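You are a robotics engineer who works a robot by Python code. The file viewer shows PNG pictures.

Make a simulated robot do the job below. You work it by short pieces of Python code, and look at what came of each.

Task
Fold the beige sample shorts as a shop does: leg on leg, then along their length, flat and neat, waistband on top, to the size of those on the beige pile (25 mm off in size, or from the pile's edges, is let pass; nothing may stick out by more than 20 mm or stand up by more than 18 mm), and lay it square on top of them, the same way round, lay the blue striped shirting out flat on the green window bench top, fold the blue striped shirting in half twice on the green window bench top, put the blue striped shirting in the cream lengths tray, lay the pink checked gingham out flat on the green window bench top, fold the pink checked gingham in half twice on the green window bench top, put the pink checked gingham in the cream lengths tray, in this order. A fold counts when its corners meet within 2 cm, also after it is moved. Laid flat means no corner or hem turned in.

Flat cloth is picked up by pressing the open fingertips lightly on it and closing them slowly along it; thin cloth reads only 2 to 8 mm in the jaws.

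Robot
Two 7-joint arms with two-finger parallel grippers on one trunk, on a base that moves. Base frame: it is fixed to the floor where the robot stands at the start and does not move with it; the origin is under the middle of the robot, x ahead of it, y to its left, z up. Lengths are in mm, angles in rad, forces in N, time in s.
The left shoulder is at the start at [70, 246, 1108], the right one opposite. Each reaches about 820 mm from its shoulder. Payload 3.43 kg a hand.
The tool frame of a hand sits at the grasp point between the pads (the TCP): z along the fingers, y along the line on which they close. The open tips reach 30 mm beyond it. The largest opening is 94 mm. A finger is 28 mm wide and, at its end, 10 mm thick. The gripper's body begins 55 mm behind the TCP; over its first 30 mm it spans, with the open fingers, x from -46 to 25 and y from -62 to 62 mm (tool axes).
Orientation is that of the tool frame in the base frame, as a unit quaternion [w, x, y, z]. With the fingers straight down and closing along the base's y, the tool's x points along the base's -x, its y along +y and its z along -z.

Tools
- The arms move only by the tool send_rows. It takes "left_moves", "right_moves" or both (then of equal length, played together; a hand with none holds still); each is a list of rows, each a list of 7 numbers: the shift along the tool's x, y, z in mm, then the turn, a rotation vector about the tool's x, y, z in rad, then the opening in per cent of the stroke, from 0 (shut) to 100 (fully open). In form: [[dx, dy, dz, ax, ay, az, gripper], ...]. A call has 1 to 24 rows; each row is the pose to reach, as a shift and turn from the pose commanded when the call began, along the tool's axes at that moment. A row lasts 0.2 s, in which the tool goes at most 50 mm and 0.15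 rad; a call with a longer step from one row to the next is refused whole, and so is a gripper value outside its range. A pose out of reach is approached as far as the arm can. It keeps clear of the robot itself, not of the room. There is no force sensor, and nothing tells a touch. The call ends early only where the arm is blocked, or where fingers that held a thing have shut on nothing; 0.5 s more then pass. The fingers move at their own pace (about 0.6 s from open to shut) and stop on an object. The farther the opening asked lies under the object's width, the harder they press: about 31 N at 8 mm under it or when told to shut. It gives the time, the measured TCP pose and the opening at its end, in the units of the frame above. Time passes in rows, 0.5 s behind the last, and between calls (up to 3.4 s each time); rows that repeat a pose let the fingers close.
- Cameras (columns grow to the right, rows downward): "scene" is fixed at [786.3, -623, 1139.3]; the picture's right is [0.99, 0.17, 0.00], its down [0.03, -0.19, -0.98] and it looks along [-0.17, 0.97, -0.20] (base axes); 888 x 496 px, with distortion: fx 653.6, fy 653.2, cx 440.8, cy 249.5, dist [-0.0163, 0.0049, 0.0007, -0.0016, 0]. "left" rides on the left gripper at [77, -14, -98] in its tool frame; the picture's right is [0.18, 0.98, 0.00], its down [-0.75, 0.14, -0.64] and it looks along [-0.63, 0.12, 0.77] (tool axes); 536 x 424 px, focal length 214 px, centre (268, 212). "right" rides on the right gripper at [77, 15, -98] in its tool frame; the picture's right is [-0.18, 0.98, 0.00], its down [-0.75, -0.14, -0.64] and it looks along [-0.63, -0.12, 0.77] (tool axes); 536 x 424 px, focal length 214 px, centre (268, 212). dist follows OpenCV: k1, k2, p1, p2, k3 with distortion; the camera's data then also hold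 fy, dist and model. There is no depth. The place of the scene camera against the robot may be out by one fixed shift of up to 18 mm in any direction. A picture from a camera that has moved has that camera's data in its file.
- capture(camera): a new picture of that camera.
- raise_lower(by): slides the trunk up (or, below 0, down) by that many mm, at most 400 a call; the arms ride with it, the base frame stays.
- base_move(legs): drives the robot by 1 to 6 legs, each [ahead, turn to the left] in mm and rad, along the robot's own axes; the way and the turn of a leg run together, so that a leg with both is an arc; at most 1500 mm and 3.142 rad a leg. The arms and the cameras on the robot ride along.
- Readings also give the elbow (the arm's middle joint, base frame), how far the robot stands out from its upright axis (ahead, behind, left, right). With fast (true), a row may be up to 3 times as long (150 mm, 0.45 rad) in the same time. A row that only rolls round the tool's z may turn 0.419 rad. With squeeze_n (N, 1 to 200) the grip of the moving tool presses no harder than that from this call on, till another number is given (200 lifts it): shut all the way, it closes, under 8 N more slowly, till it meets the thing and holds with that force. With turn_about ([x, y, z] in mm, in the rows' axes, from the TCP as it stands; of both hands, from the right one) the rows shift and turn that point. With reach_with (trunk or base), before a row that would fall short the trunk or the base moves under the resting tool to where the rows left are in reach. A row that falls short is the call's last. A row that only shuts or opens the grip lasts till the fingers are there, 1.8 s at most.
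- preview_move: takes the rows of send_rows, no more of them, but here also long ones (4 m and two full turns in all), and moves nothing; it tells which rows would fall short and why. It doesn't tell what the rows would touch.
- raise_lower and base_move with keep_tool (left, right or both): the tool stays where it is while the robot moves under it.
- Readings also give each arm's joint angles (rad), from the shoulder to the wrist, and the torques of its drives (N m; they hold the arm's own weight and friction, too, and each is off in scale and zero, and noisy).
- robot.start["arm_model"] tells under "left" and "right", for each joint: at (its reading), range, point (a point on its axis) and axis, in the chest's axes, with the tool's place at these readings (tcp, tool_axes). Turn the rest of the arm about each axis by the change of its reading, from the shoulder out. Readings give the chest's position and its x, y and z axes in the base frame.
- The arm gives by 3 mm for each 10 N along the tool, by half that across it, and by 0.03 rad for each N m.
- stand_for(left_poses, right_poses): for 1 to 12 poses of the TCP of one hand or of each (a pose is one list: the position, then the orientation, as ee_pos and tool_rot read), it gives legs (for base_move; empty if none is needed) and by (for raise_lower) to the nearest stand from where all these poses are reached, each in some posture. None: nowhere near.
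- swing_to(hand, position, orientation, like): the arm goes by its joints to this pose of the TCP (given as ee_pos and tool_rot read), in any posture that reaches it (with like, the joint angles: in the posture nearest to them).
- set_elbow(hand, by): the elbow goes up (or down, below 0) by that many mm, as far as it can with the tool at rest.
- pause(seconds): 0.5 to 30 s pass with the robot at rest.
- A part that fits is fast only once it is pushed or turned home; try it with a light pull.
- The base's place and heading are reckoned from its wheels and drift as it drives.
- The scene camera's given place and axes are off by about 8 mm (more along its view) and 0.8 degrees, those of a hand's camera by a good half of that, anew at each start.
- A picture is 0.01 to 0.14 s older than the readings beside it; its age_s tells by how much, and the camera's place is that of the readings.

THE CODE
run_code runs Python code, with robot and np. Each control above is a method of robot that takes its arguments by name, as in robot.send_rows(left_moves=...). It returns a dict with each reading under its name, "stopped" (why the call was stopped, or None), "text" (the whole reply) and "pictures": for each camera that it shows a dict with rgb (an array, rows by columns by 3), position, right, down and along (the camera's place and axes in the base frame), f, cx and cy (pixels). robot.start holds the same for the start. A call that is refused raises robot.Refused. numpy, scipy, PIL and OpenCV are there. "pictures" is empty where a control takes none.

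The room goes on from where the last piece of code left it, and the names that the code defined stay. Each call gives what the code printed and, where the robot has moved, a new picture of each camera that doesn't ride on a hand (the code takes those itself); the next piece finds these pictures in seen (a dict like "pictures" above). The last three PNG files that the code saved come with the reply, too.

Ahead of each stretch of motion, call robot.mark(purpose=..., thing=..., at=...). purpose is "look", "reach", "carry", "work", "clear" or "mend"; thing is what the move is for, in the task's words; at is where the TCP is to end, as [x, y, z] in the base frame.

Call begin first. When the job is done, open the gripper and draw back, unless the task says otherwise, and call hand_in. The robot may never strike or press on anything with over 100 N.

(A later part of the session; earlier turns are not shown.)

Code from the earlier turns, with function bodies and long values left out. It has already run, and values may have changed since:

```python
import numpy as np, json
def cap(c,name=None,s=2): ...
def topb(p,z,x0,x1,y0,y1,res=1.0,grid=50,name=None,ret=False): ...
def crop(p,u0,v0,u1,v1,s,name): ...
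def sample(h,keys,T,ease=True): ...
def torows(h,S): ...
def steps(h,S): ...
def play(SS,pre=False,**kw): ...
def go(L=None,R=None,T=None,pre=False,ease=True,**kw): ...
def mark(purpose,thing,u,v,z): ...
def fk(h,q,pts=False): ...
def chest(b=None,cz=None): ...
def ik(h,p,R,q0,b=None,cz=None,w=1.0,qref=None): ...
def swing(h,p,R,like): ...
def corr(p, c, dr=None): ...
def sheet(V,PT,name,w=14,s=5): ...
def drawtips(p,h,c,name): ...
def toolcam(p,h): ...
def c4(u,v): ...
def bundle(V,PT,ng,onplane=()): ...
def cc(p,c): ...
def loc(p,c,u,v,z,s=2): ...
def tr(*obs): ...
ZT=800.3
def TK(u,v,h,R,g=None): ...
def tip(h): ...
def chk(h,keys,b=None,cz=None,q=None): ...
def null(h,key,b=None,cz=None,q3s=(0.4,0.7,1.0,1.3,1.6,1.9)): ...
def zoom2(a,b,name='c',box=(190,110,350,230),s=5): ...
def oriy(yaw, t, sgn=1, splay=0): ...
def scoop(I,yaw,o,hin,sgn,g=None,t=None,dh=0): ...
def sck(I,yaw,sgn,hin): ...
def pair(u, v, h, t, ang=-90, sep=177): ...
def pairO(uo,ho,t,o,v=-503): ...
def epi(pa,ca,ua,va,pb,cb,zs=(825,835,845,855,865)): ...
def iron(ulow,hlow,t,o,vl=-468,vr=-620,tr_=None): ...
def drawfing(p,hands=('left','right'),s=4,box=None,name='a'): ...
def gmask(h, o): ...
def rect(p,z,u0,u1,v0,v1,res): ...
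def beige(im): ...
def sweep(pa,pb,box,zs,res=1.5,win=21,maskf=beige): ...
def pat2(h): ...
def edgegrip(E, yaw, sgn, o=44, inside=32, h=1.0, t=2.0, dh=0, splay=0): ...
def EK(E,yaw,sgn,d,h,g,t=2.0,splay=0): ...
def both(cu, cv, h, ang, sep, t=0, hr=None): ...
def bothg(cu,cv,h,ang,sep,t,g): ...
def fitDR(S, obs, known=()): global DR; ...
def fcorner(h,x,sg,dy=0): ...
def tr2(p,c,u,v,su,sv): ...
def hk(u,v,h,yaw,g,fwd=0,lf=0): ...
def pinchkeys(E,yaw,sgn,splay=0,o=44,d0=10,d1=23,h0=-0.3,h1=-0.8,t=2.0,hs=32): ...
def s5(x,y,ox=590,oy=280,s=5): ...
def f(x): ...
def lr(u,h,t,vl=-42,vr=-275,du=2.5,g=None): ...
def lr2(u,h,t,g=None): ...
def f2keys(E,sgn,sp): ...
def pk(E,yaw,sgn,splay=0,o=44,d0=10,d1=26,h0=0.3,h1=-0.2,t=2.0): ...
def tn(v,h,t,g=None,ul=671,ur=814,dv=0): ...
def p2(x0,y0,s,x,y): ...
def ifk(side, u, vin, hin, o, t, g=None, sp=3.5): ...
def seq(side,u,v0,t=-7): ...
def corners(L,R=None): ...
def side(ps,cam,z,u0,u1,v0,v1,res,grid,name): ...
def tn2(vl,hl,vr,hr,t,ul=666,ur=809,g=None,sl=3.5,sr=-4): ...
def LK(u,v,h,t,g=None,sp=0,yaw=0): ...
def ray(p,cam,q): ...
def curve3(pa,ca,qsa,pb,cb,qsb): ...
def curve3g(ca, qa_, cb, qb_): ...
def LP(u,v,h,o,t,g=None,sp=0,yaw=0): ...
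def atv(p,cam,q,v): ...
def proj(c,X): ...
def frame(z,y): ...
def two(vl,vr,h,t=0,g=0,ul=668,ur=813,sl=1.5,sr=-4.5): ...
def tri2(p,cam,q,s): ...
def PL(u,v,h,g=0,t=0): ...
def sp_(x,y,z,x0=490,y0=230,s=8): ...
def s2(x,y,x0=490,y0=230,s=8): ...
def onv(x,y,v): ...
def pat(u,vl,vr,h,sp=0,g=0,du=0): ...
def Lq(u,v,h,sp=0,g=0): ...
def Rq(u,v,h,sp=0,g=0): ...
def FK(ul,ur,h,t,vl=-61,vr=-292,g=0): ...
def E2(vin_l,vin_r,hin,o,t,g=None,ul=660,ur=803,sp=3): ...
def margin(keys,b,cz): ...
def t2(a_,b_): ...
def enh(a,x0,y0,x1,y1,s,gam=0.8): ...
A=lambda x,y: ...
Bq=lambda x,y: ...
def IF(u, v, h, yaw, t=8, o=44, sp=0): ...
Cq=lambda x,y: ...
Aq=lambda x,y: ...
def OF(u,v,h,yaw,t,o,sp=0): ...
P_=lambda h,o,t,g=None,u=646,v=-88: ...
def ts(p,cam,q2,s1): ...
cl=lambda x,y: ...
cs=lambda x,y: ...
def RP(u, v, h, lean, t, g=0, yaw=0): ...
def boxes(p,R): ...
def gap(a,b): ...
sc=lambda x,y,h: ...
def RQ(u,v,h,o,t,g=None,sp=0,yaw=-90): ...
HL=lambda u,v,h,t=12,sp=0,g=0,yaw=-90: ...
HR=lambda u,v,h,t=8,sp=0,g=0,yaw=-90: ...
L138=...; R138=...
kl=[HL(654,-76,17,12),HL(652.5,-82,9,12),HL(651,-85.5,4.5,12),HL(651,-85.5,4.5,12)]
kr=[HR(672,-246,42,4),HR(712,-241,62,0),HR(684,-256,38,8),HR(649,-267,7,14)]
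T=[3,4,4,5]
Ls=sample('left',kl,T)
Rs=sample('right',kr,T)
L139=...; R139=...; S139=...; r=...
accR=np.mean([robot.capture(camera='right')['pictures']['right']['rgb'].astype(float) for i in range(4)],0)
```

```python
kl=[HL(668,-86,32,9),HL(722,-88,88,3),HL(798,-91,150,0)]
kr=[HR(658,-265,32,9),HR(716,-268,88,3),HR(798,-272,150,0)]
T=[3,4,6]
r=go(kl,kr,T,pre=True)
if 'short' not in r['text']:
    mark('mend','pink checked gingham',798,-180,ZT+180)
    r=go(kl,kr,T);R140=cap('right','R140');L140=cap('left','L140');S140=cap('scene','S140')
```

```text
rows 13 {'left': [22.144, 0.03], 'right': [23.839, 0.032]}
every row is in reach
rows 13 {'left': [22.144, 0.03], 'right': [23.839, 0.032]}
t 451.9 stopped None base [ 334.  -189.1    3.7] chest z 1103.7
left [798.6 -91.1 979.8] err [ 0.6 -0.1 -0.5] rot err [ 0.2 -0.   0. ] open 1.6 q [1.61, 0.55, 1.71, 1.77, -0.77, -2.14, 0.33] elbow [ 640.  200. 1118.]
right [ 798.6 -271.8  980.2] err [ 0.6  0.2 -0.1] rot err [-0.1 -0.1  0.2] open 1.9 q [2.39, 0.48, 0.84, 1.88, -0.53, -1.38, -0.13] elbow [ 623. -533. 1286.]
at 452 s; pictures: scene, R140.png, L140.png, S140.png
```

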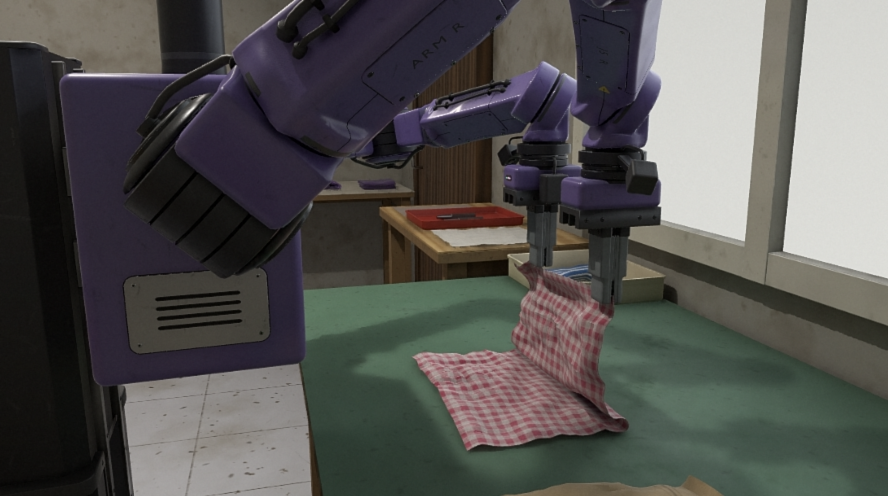

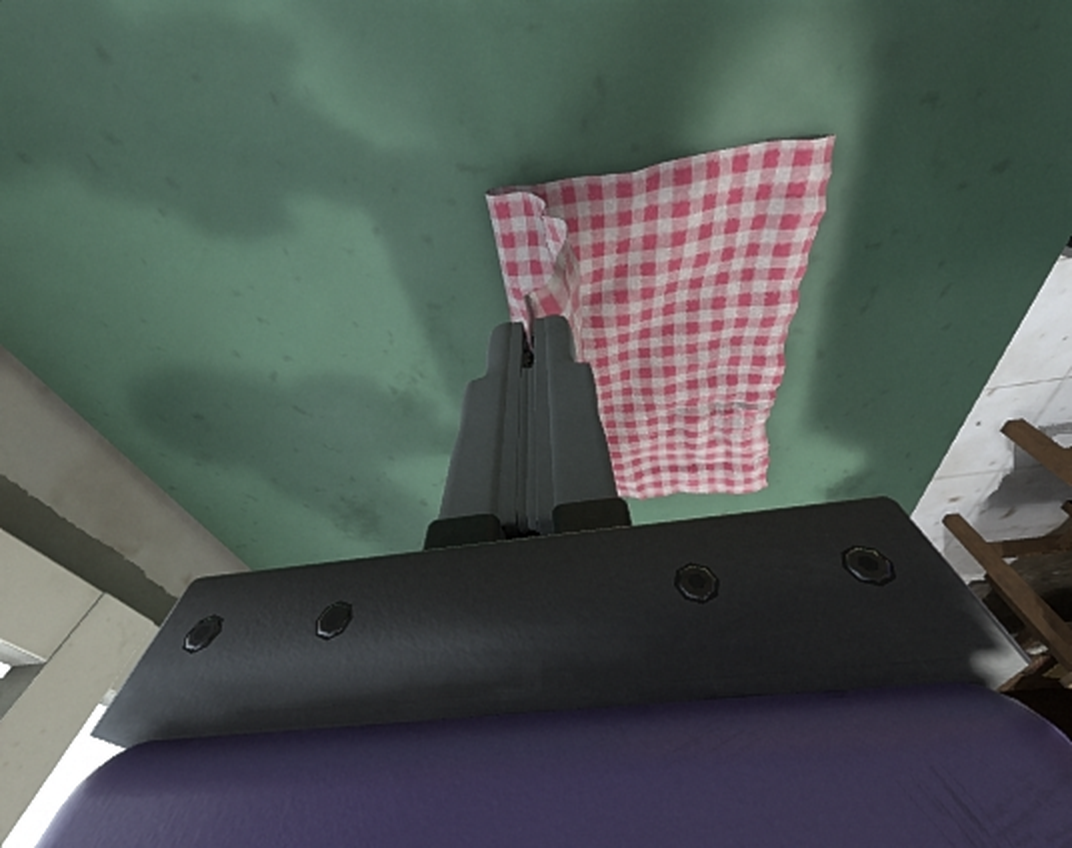

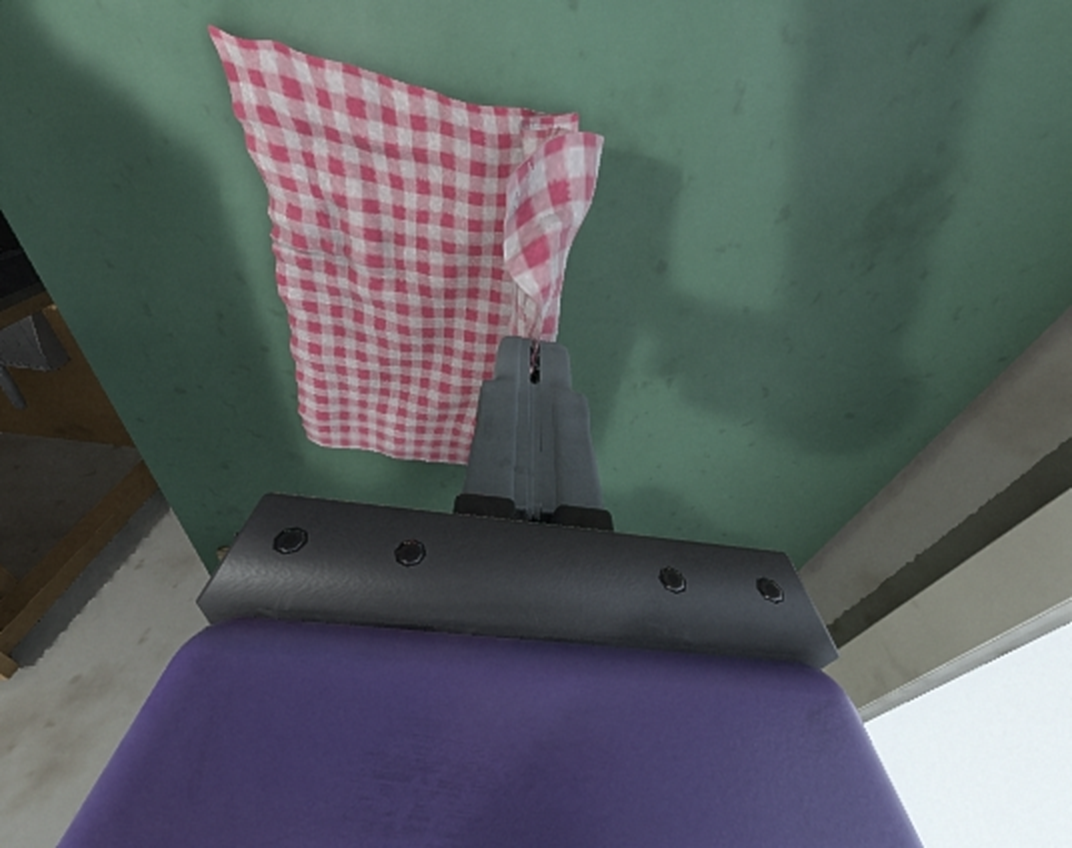

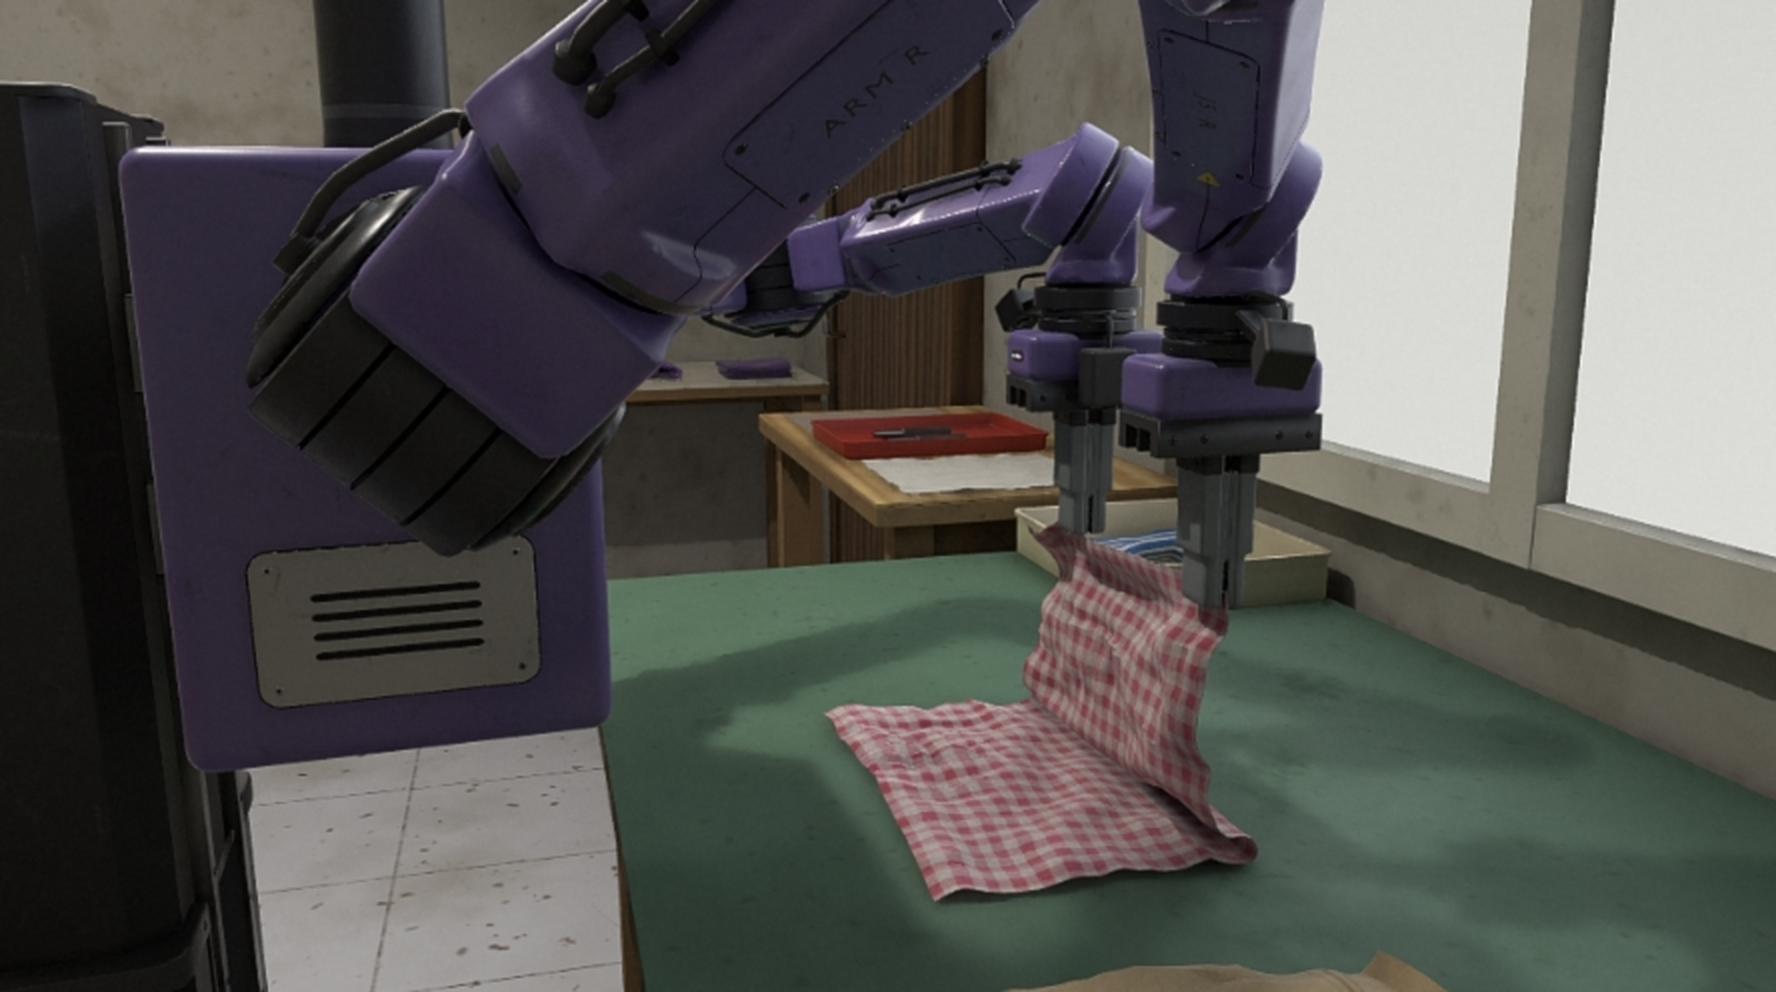

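```python
print('NL',ts(L140,'left',(208,25),(412.5,356.8)),'NR',ts(R140,'right',(835,135),(468,451)))
print('apexR',ts(R140,'right',(485,194),(628.5,424)),'apexL',loc(L140,'left',578,113,ZT+6),loc(L140,'left',578,113,ZT+15))
topb(cc(L140,'left'),ZT+2,610,850,-140,10,0.25,20,'tL');topb(cc(R140,'right'),ZT+2,610,850,-320,-170,0.25,20,'tR')
crop(S140,500,250,645,440,5,'c3')
```

```text
NL (array([633.4, -21.8,   9.6]), [0.3, 0.3]) NR (array([ 637.7, -286.1,   -0.8]), [0.6, 0.6])
apexR (array([ 823.4, -294.3,    9.8]), [1.5, 1.5]) apexL [810.7 -22.2 806.3] [809.9 -21.8 815.3]
at 452 s; pictures: tL.png, tR.png, c3.png
```

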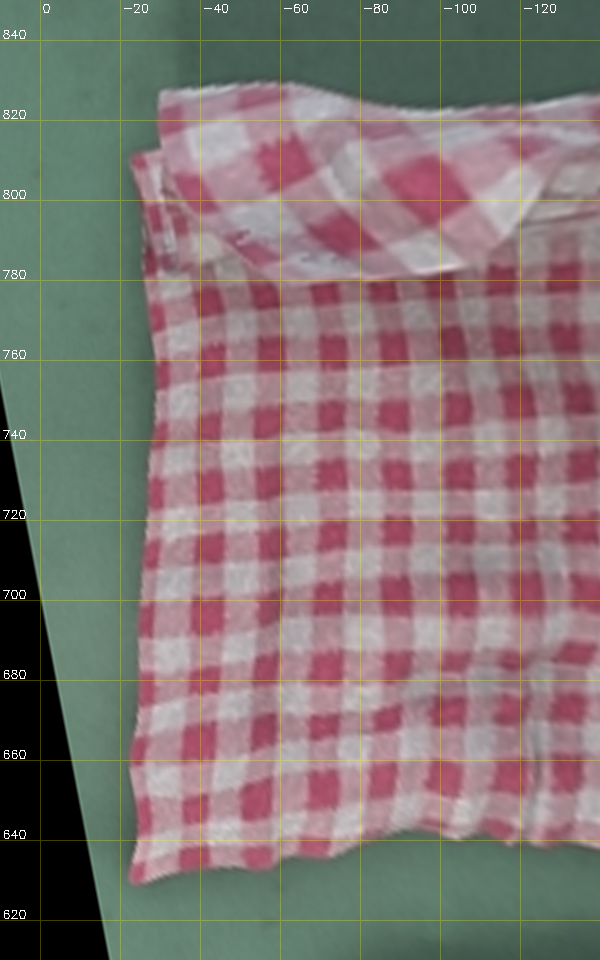

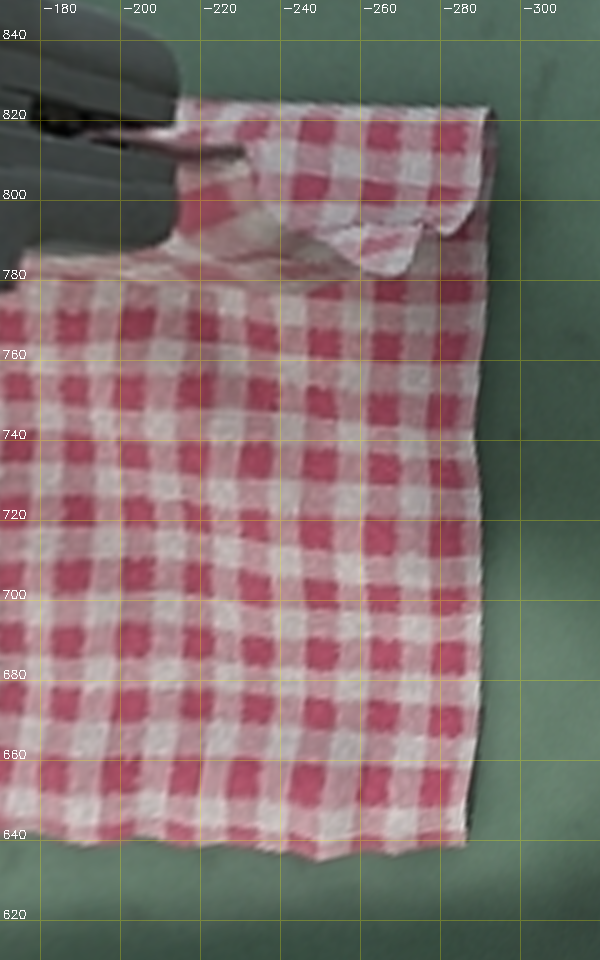

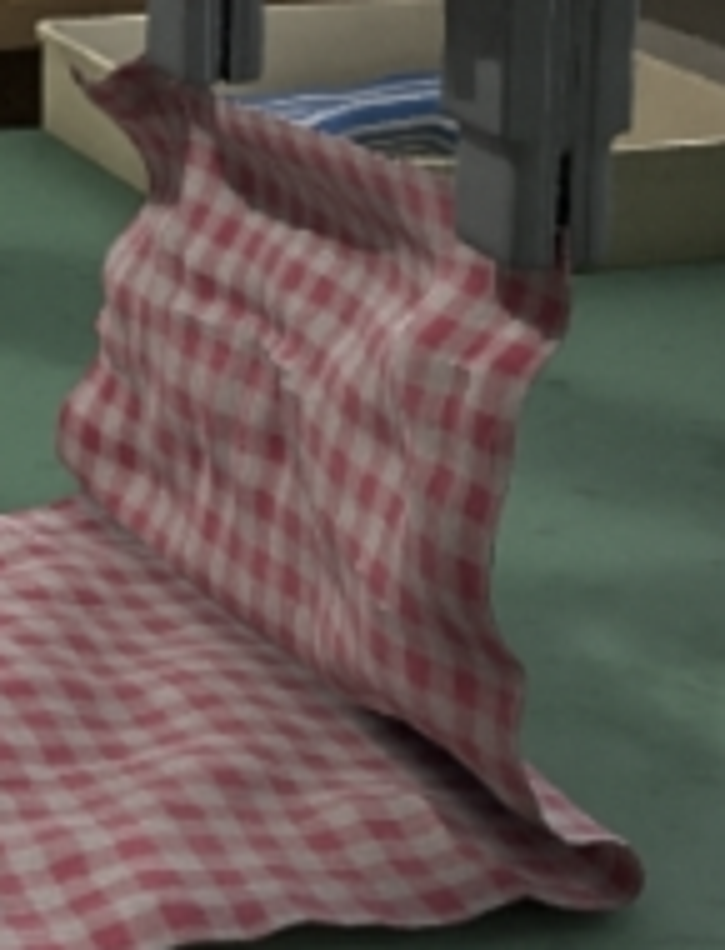

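```python
kl=[HL(768,-89,124,3),HL(727,-87,82,7)]
kr=[HR(760,-272,126,3),HR(718,-270,82,7)]
T=[3,4]
r=go(kl,kr,T,pre=True)
if 'short' not in r['text']:
    mark('work','pink checked gingham',720,-180,ZT+112)
    r=go(kl,kr,T);R141=cap('right','R141');L141=cap('left','L141');S141=cap('scene','S141')
```

```text
rows 7 {'left': [17.963, 0.021], 'right': [18.575, 0.021]}
every row is in reach
rows 7 {'left': [17.963, 0.021], 'right': [18.575, 0.021]}
t 454.2 stopped None base [ 334.1 -189.1    3.7] chest z 1103.4
left [723.8 -86.9 911.9] err [ 0.5  0.1 -0.2] rot err [-0.   0.   0.2] open 1.6 q [1.45, 0.7, 1.67, 2.17, -1.1, -1.98, 0.48] elbow [ 615.  237. 1078.]
right [ 714.4 -269.8  911.8] err [ 0.1  0.2 -0.3] rot err [-0.   0.   0.1] open 1.9 q [2.46, 0.45, 0.75, 2.28, -0.94, -1.02, 0.17] elbow [ 612. -529. 1299.]
at 454 s; pictures: scene, R141.png, L141.png, S141.png
```

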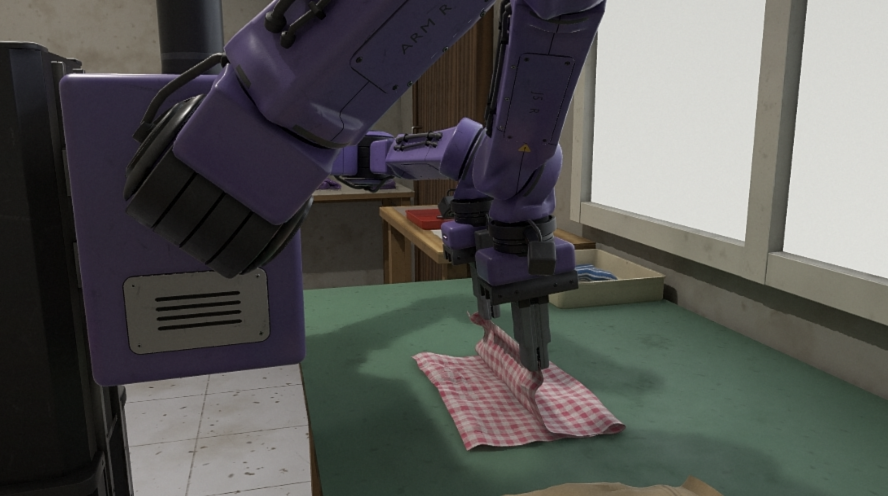

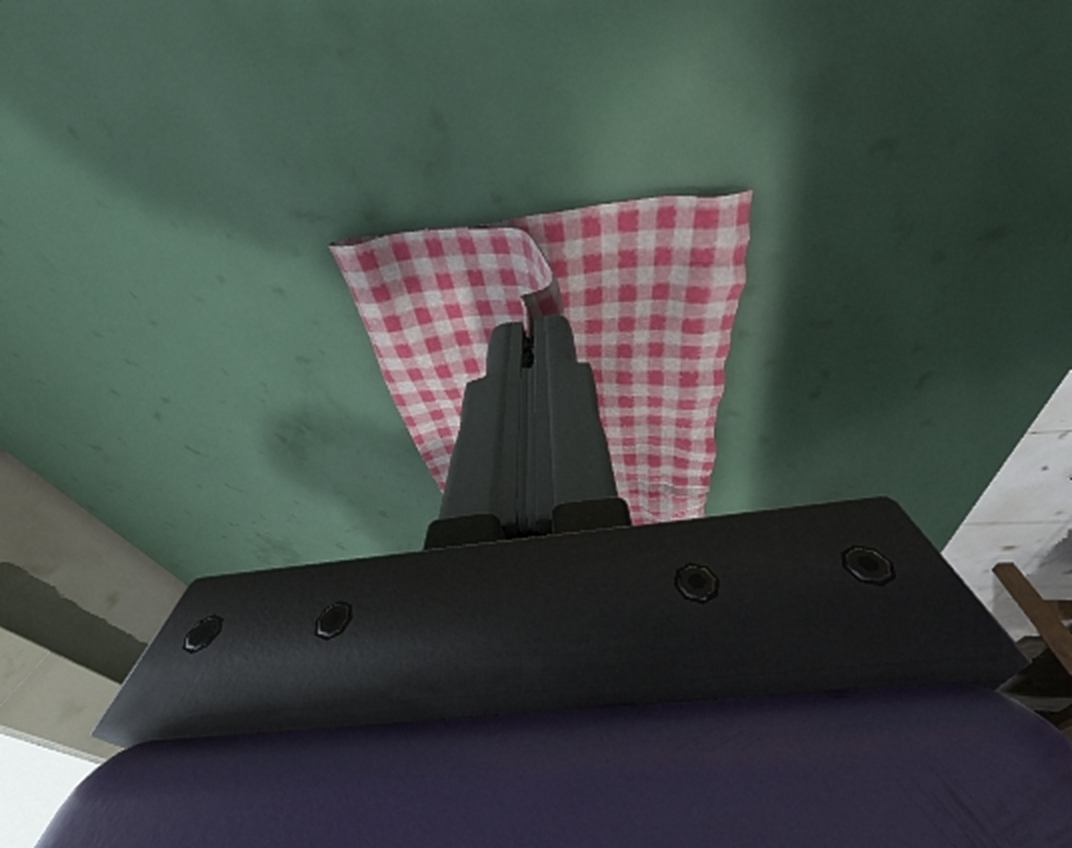

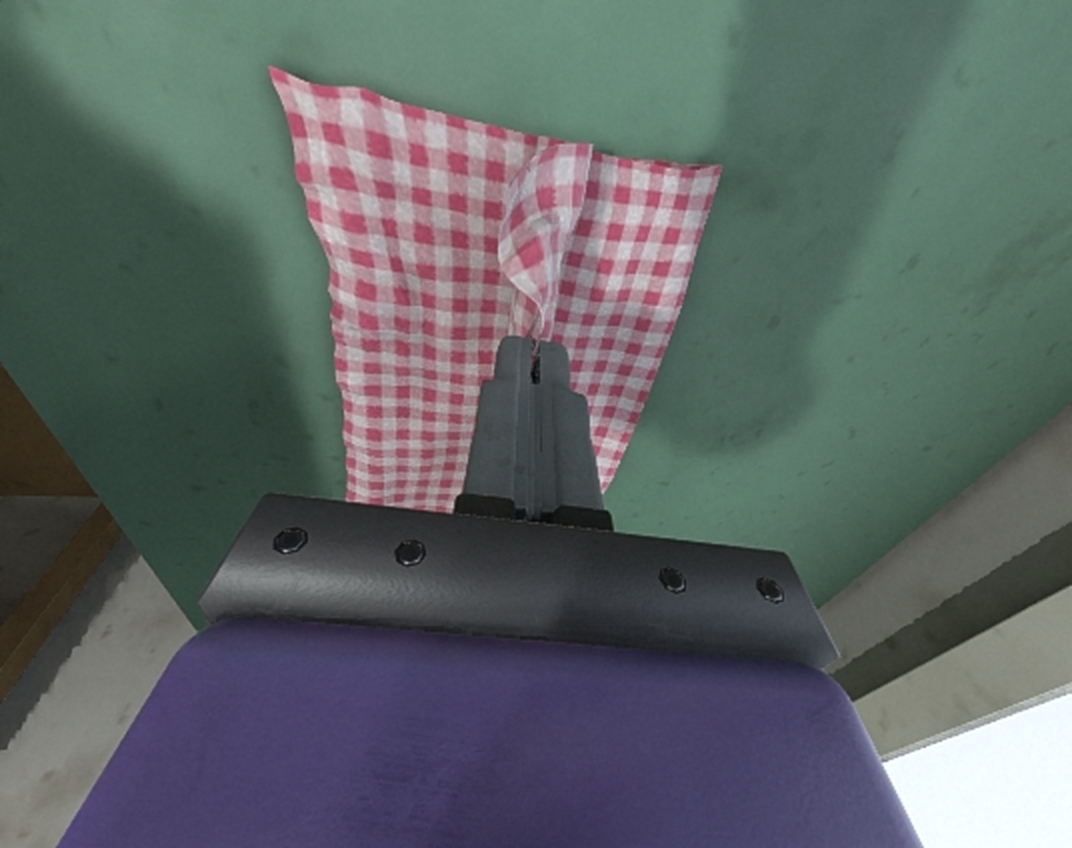

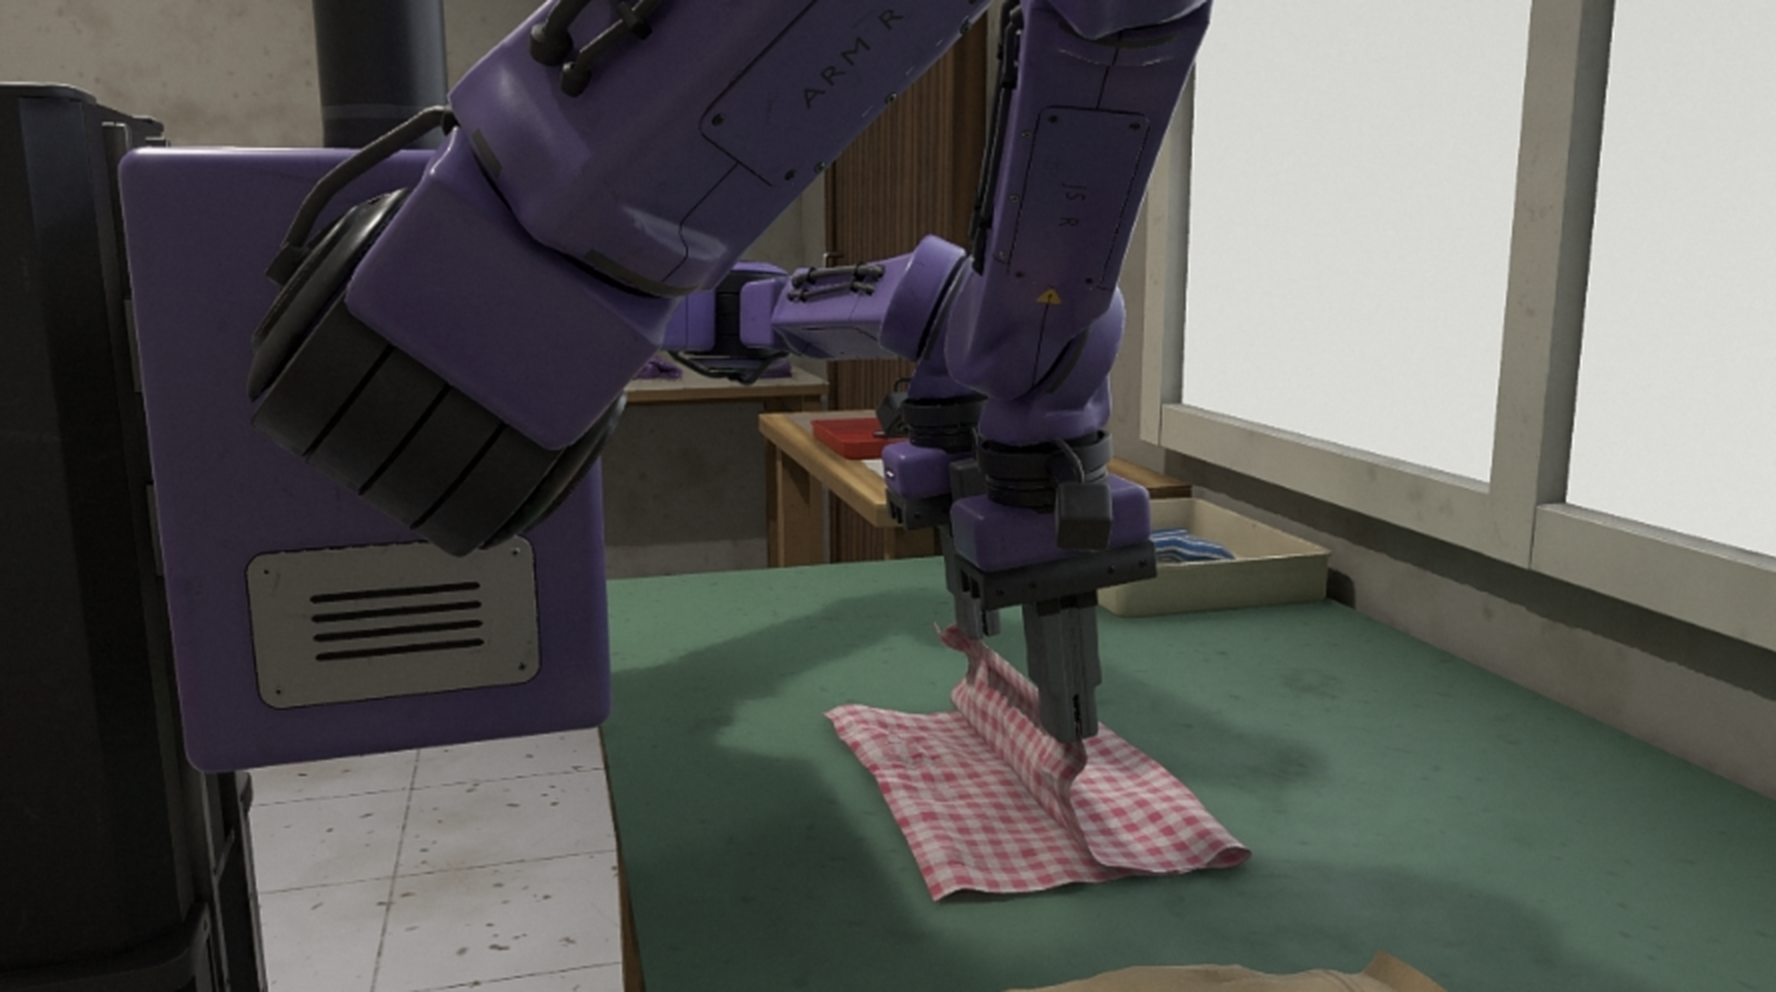

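```python
print('apexR',ts(R141,'right',(329,244),(625.5,426.5)),'NR',ts(R141,'right',(752,190),(468,451)),'apexL',loc(L141,'left',722,165,ZT+6),'NL',ts(L141,'left',(269,66),(412,356.8)))
accR=np.mean([robot.capture(camera='right')['pictures']['right']['rgb'].astype(float) for i in range(4)],0)
enh(accR,155,85,385,185,5,0.8).save('c1.png')
acc=np.mean([robot.capture(camera='scene')['pictures']['scene']['rgb'].astype(float) for i in range(4)],0)
enh(acc,455,345,635,460,7).save('c3.png')
crop(L141,125,25,370,175,5,'c2')
```

```text
apexR (array([ 820.8, -294.1,    6.3]), [1.0, 1.0]) NR (array([ 637.8, -286.4,   -0.9]), [0.4, 0.4]) apexL [810.  -21.3 806.3] NL (array([632.7, -20.9,   9.5]), [0.1, 0.1])
at 454 s; pictures: c1.png, c3.png, c2.png
```

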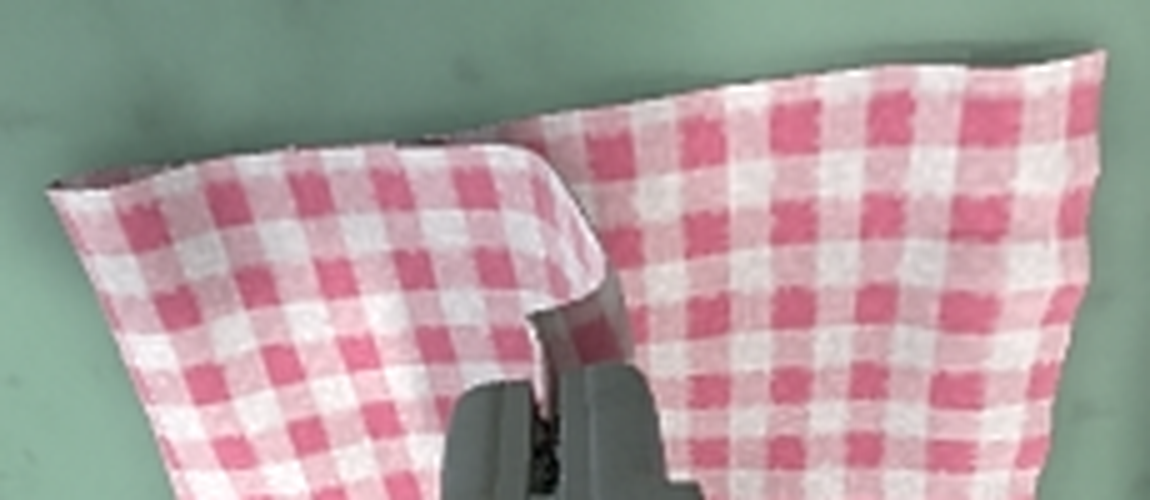

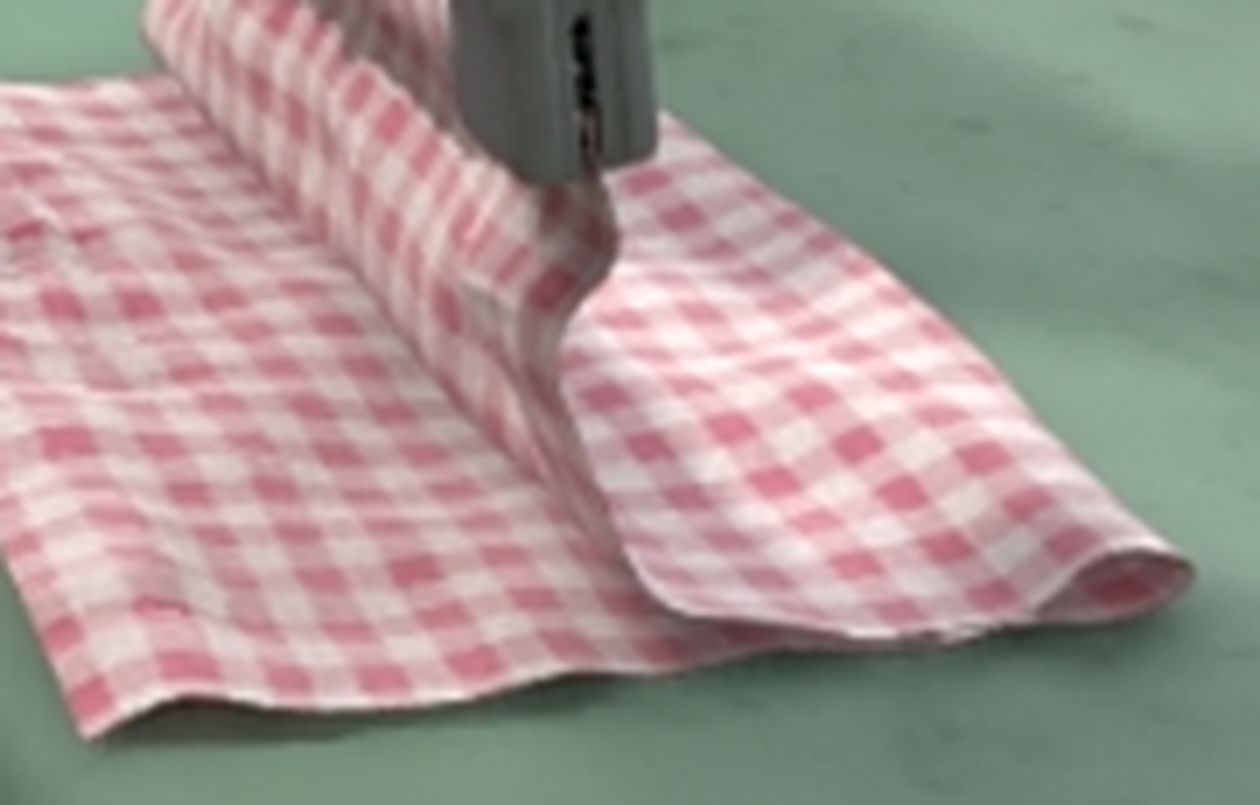

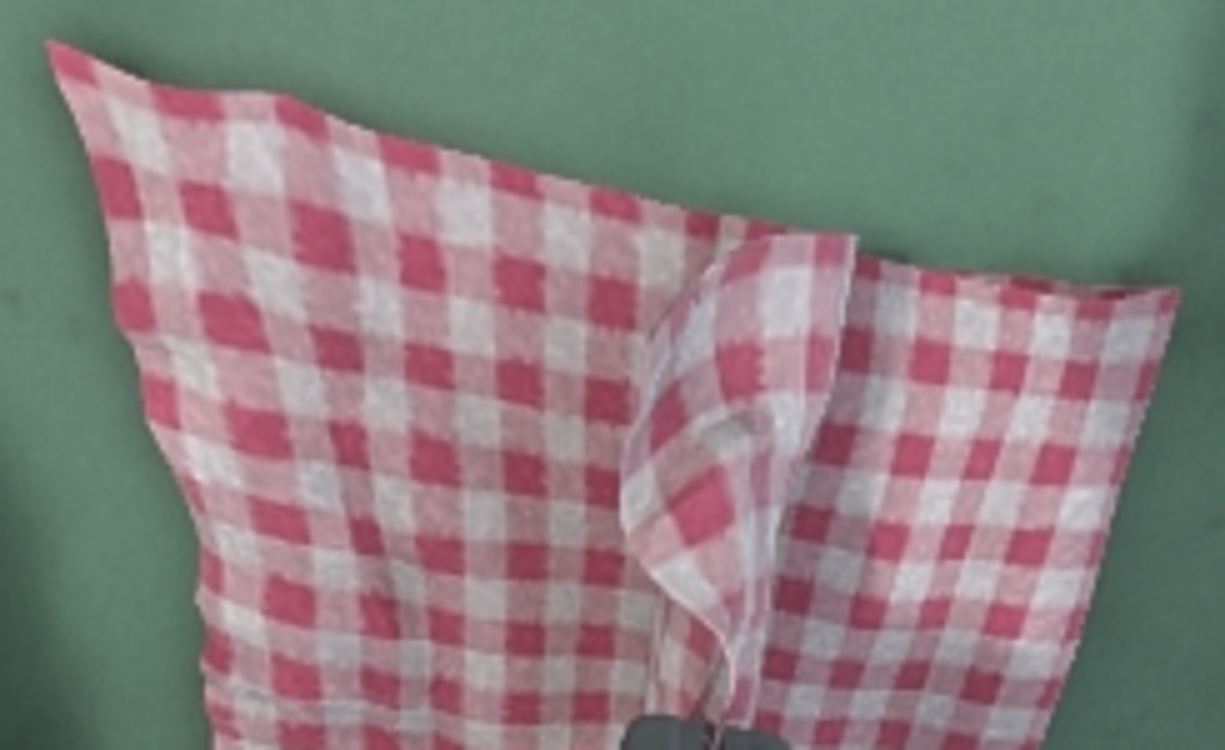

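```python
kl=[HL(694,-84,54,10),HL(665,-81,24,12)]
kr=[HR(690,-267,53,10),HR(663,-263,23,12)]
T=[3,4]
r=go(kl,kr,T,pre=True)
if 'short' not in r['text']:
    mark('work','pink checked gingham',658,-175,ZT+53)
    r=go(kl,kr,T);R142=cap('right','R142');L142=cap('left','L142');S142=cap('scene','S142')
```

```text
rows 7 {'left': [16.775, 0.02], 'right': [15.563, 0.02]}
every row is in reach
rows 7 {'left': [16.775, 0.02], 'right': [15.563, 0.02]}
t 456.2 stopped None base [ 334.1 -189.1    3.7] chest z 1104.1
left [659.4 -81.5 853.9] err [ 0.6 -0.5  0.3] rot err [0.1 0.  0. ] open 1.6 q [1.3, 0.77, 1.56, 2.42, -1.43, -1.94, 0.64] elbow [ 594.  253. 1043.]
right [ 656.9 -263.   852.2] err [ 0.1  0.  -0.4] rot err [-0.2  0.5 -0.1] open 1.9 q [2.43, 0.22, 0.71, 2.45, -1.38, -0.79, 0.64] elbow [ 626. -464. 1307.]
at 456 s; pictures: scene, R142.png, L142.png, S142.png
```

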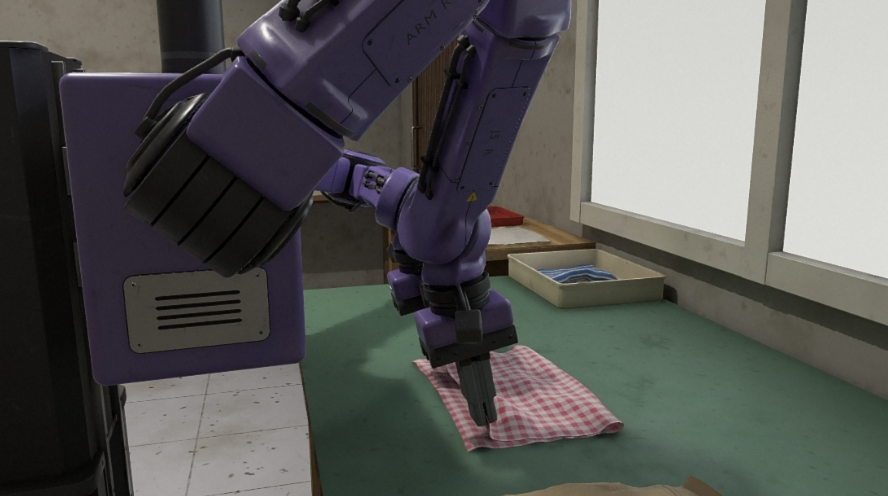

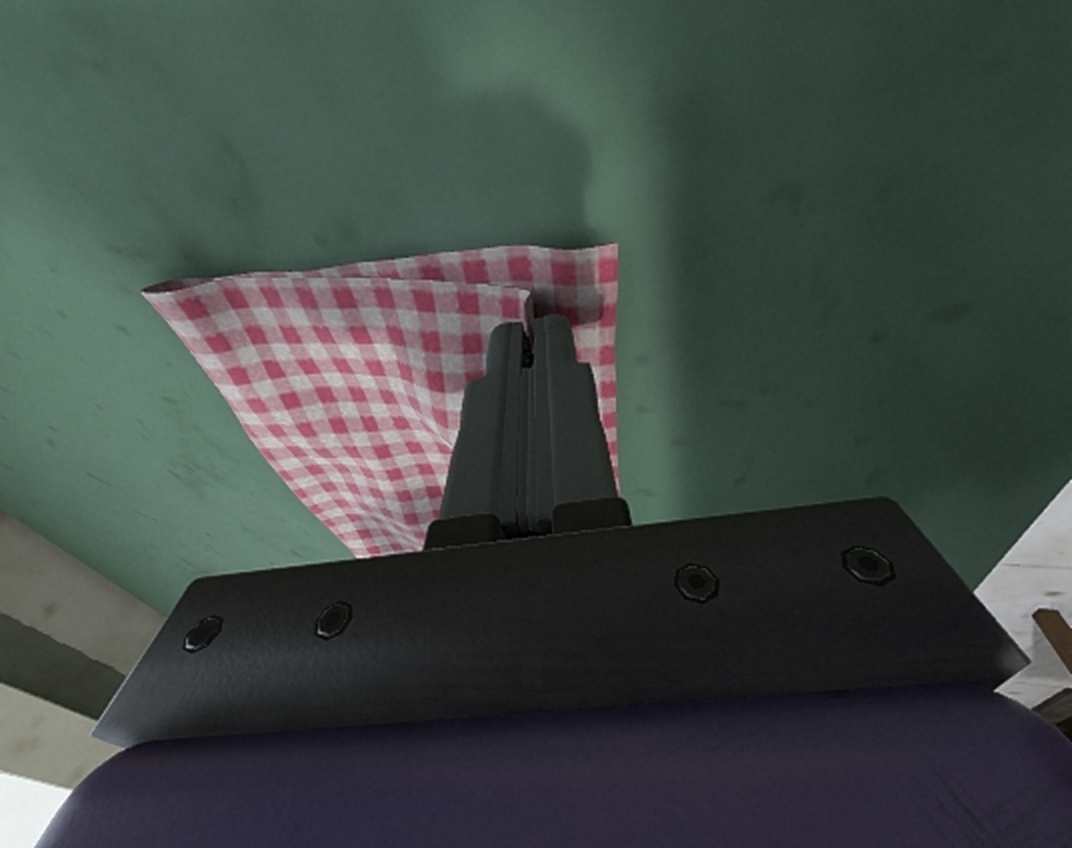

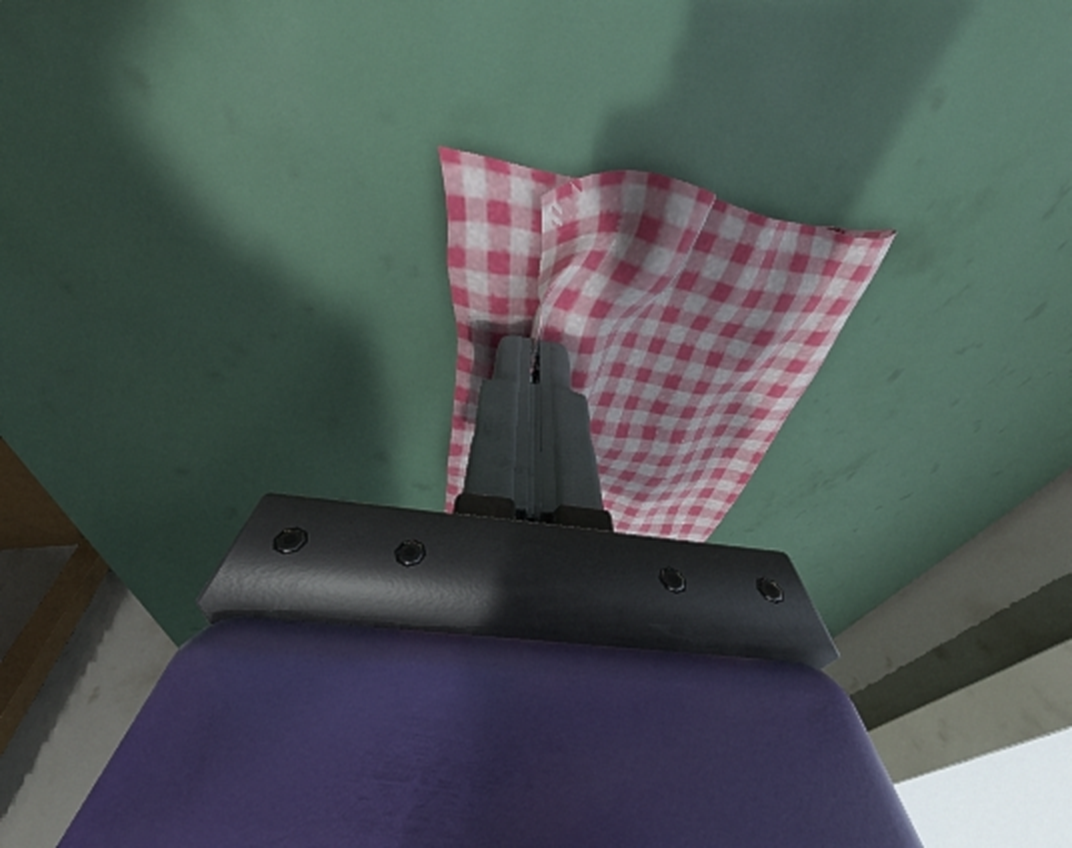

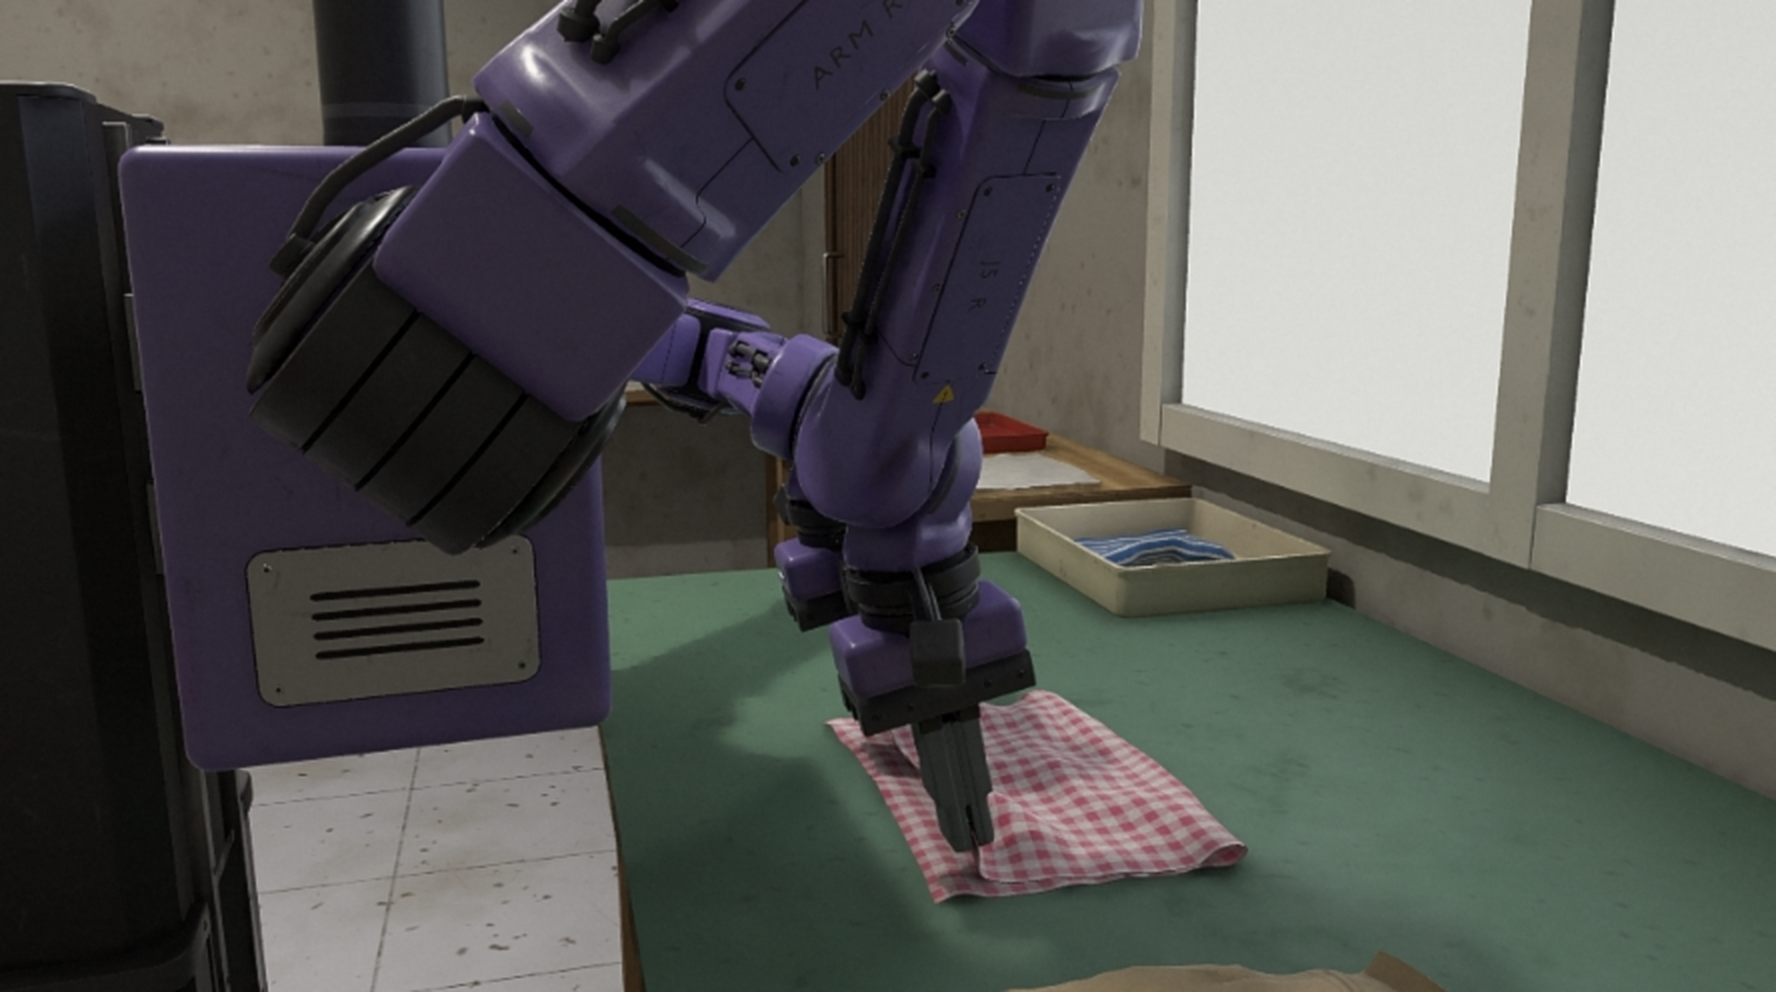

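```python
kl=[HL(654,-84,15,12,yaw=-81),HL(648.5,-88,5,12,yaw=-74)]
kr=[HR(653,-267,14,13),HR(647.5,-271,5,14)]
T=[3,3]
r=go(kl,kr,T,pre=True)
if 'short' not in r['text']:
    mark('work','pink checked gingham',642,-180,ZT+34)
    r=go(kl,kr,T);R143=cap('right','R143');L143=cap('left','L143');S143=cap('scene','S143')
    print('NR',loc(R143,'right',575,282,ZT+1))
```

```text
rows 6 {'left': [5.518, 0.058], 'right': [5.41, 0.007]}
every row is in reach
rows 6 {'left': [5.518, 0.058], 'right': [5.41, 0.007]}
t 458.0 stopped None base [ 334.  -189.1    3.7] chest z 1104.2
left [642.6 -90.2 835. ] err [ 0.1 -0.4  0.4] rot err [-0.  -0.2  0.1] open 1.6 q [1.31, 0.69, 1.47, 2.41, -1.45, -1.99, 1.03] elbow [ 608.  234. 1039.]
right [ 640.9 -270.3  834. ] err [ 0.7  0.7 -0.4] rot err [-0.2  0.2  0. ] open 1.9 q [2.4, 0.15, 0.68, 2.51, -1.59, -0.78, 0.87] elbow [ 633. -445. 1303.]
NR [ 633.5 -292.1  801.3]
at 458 s; pictures: scene, R143.png, L143.png, S143.png
```

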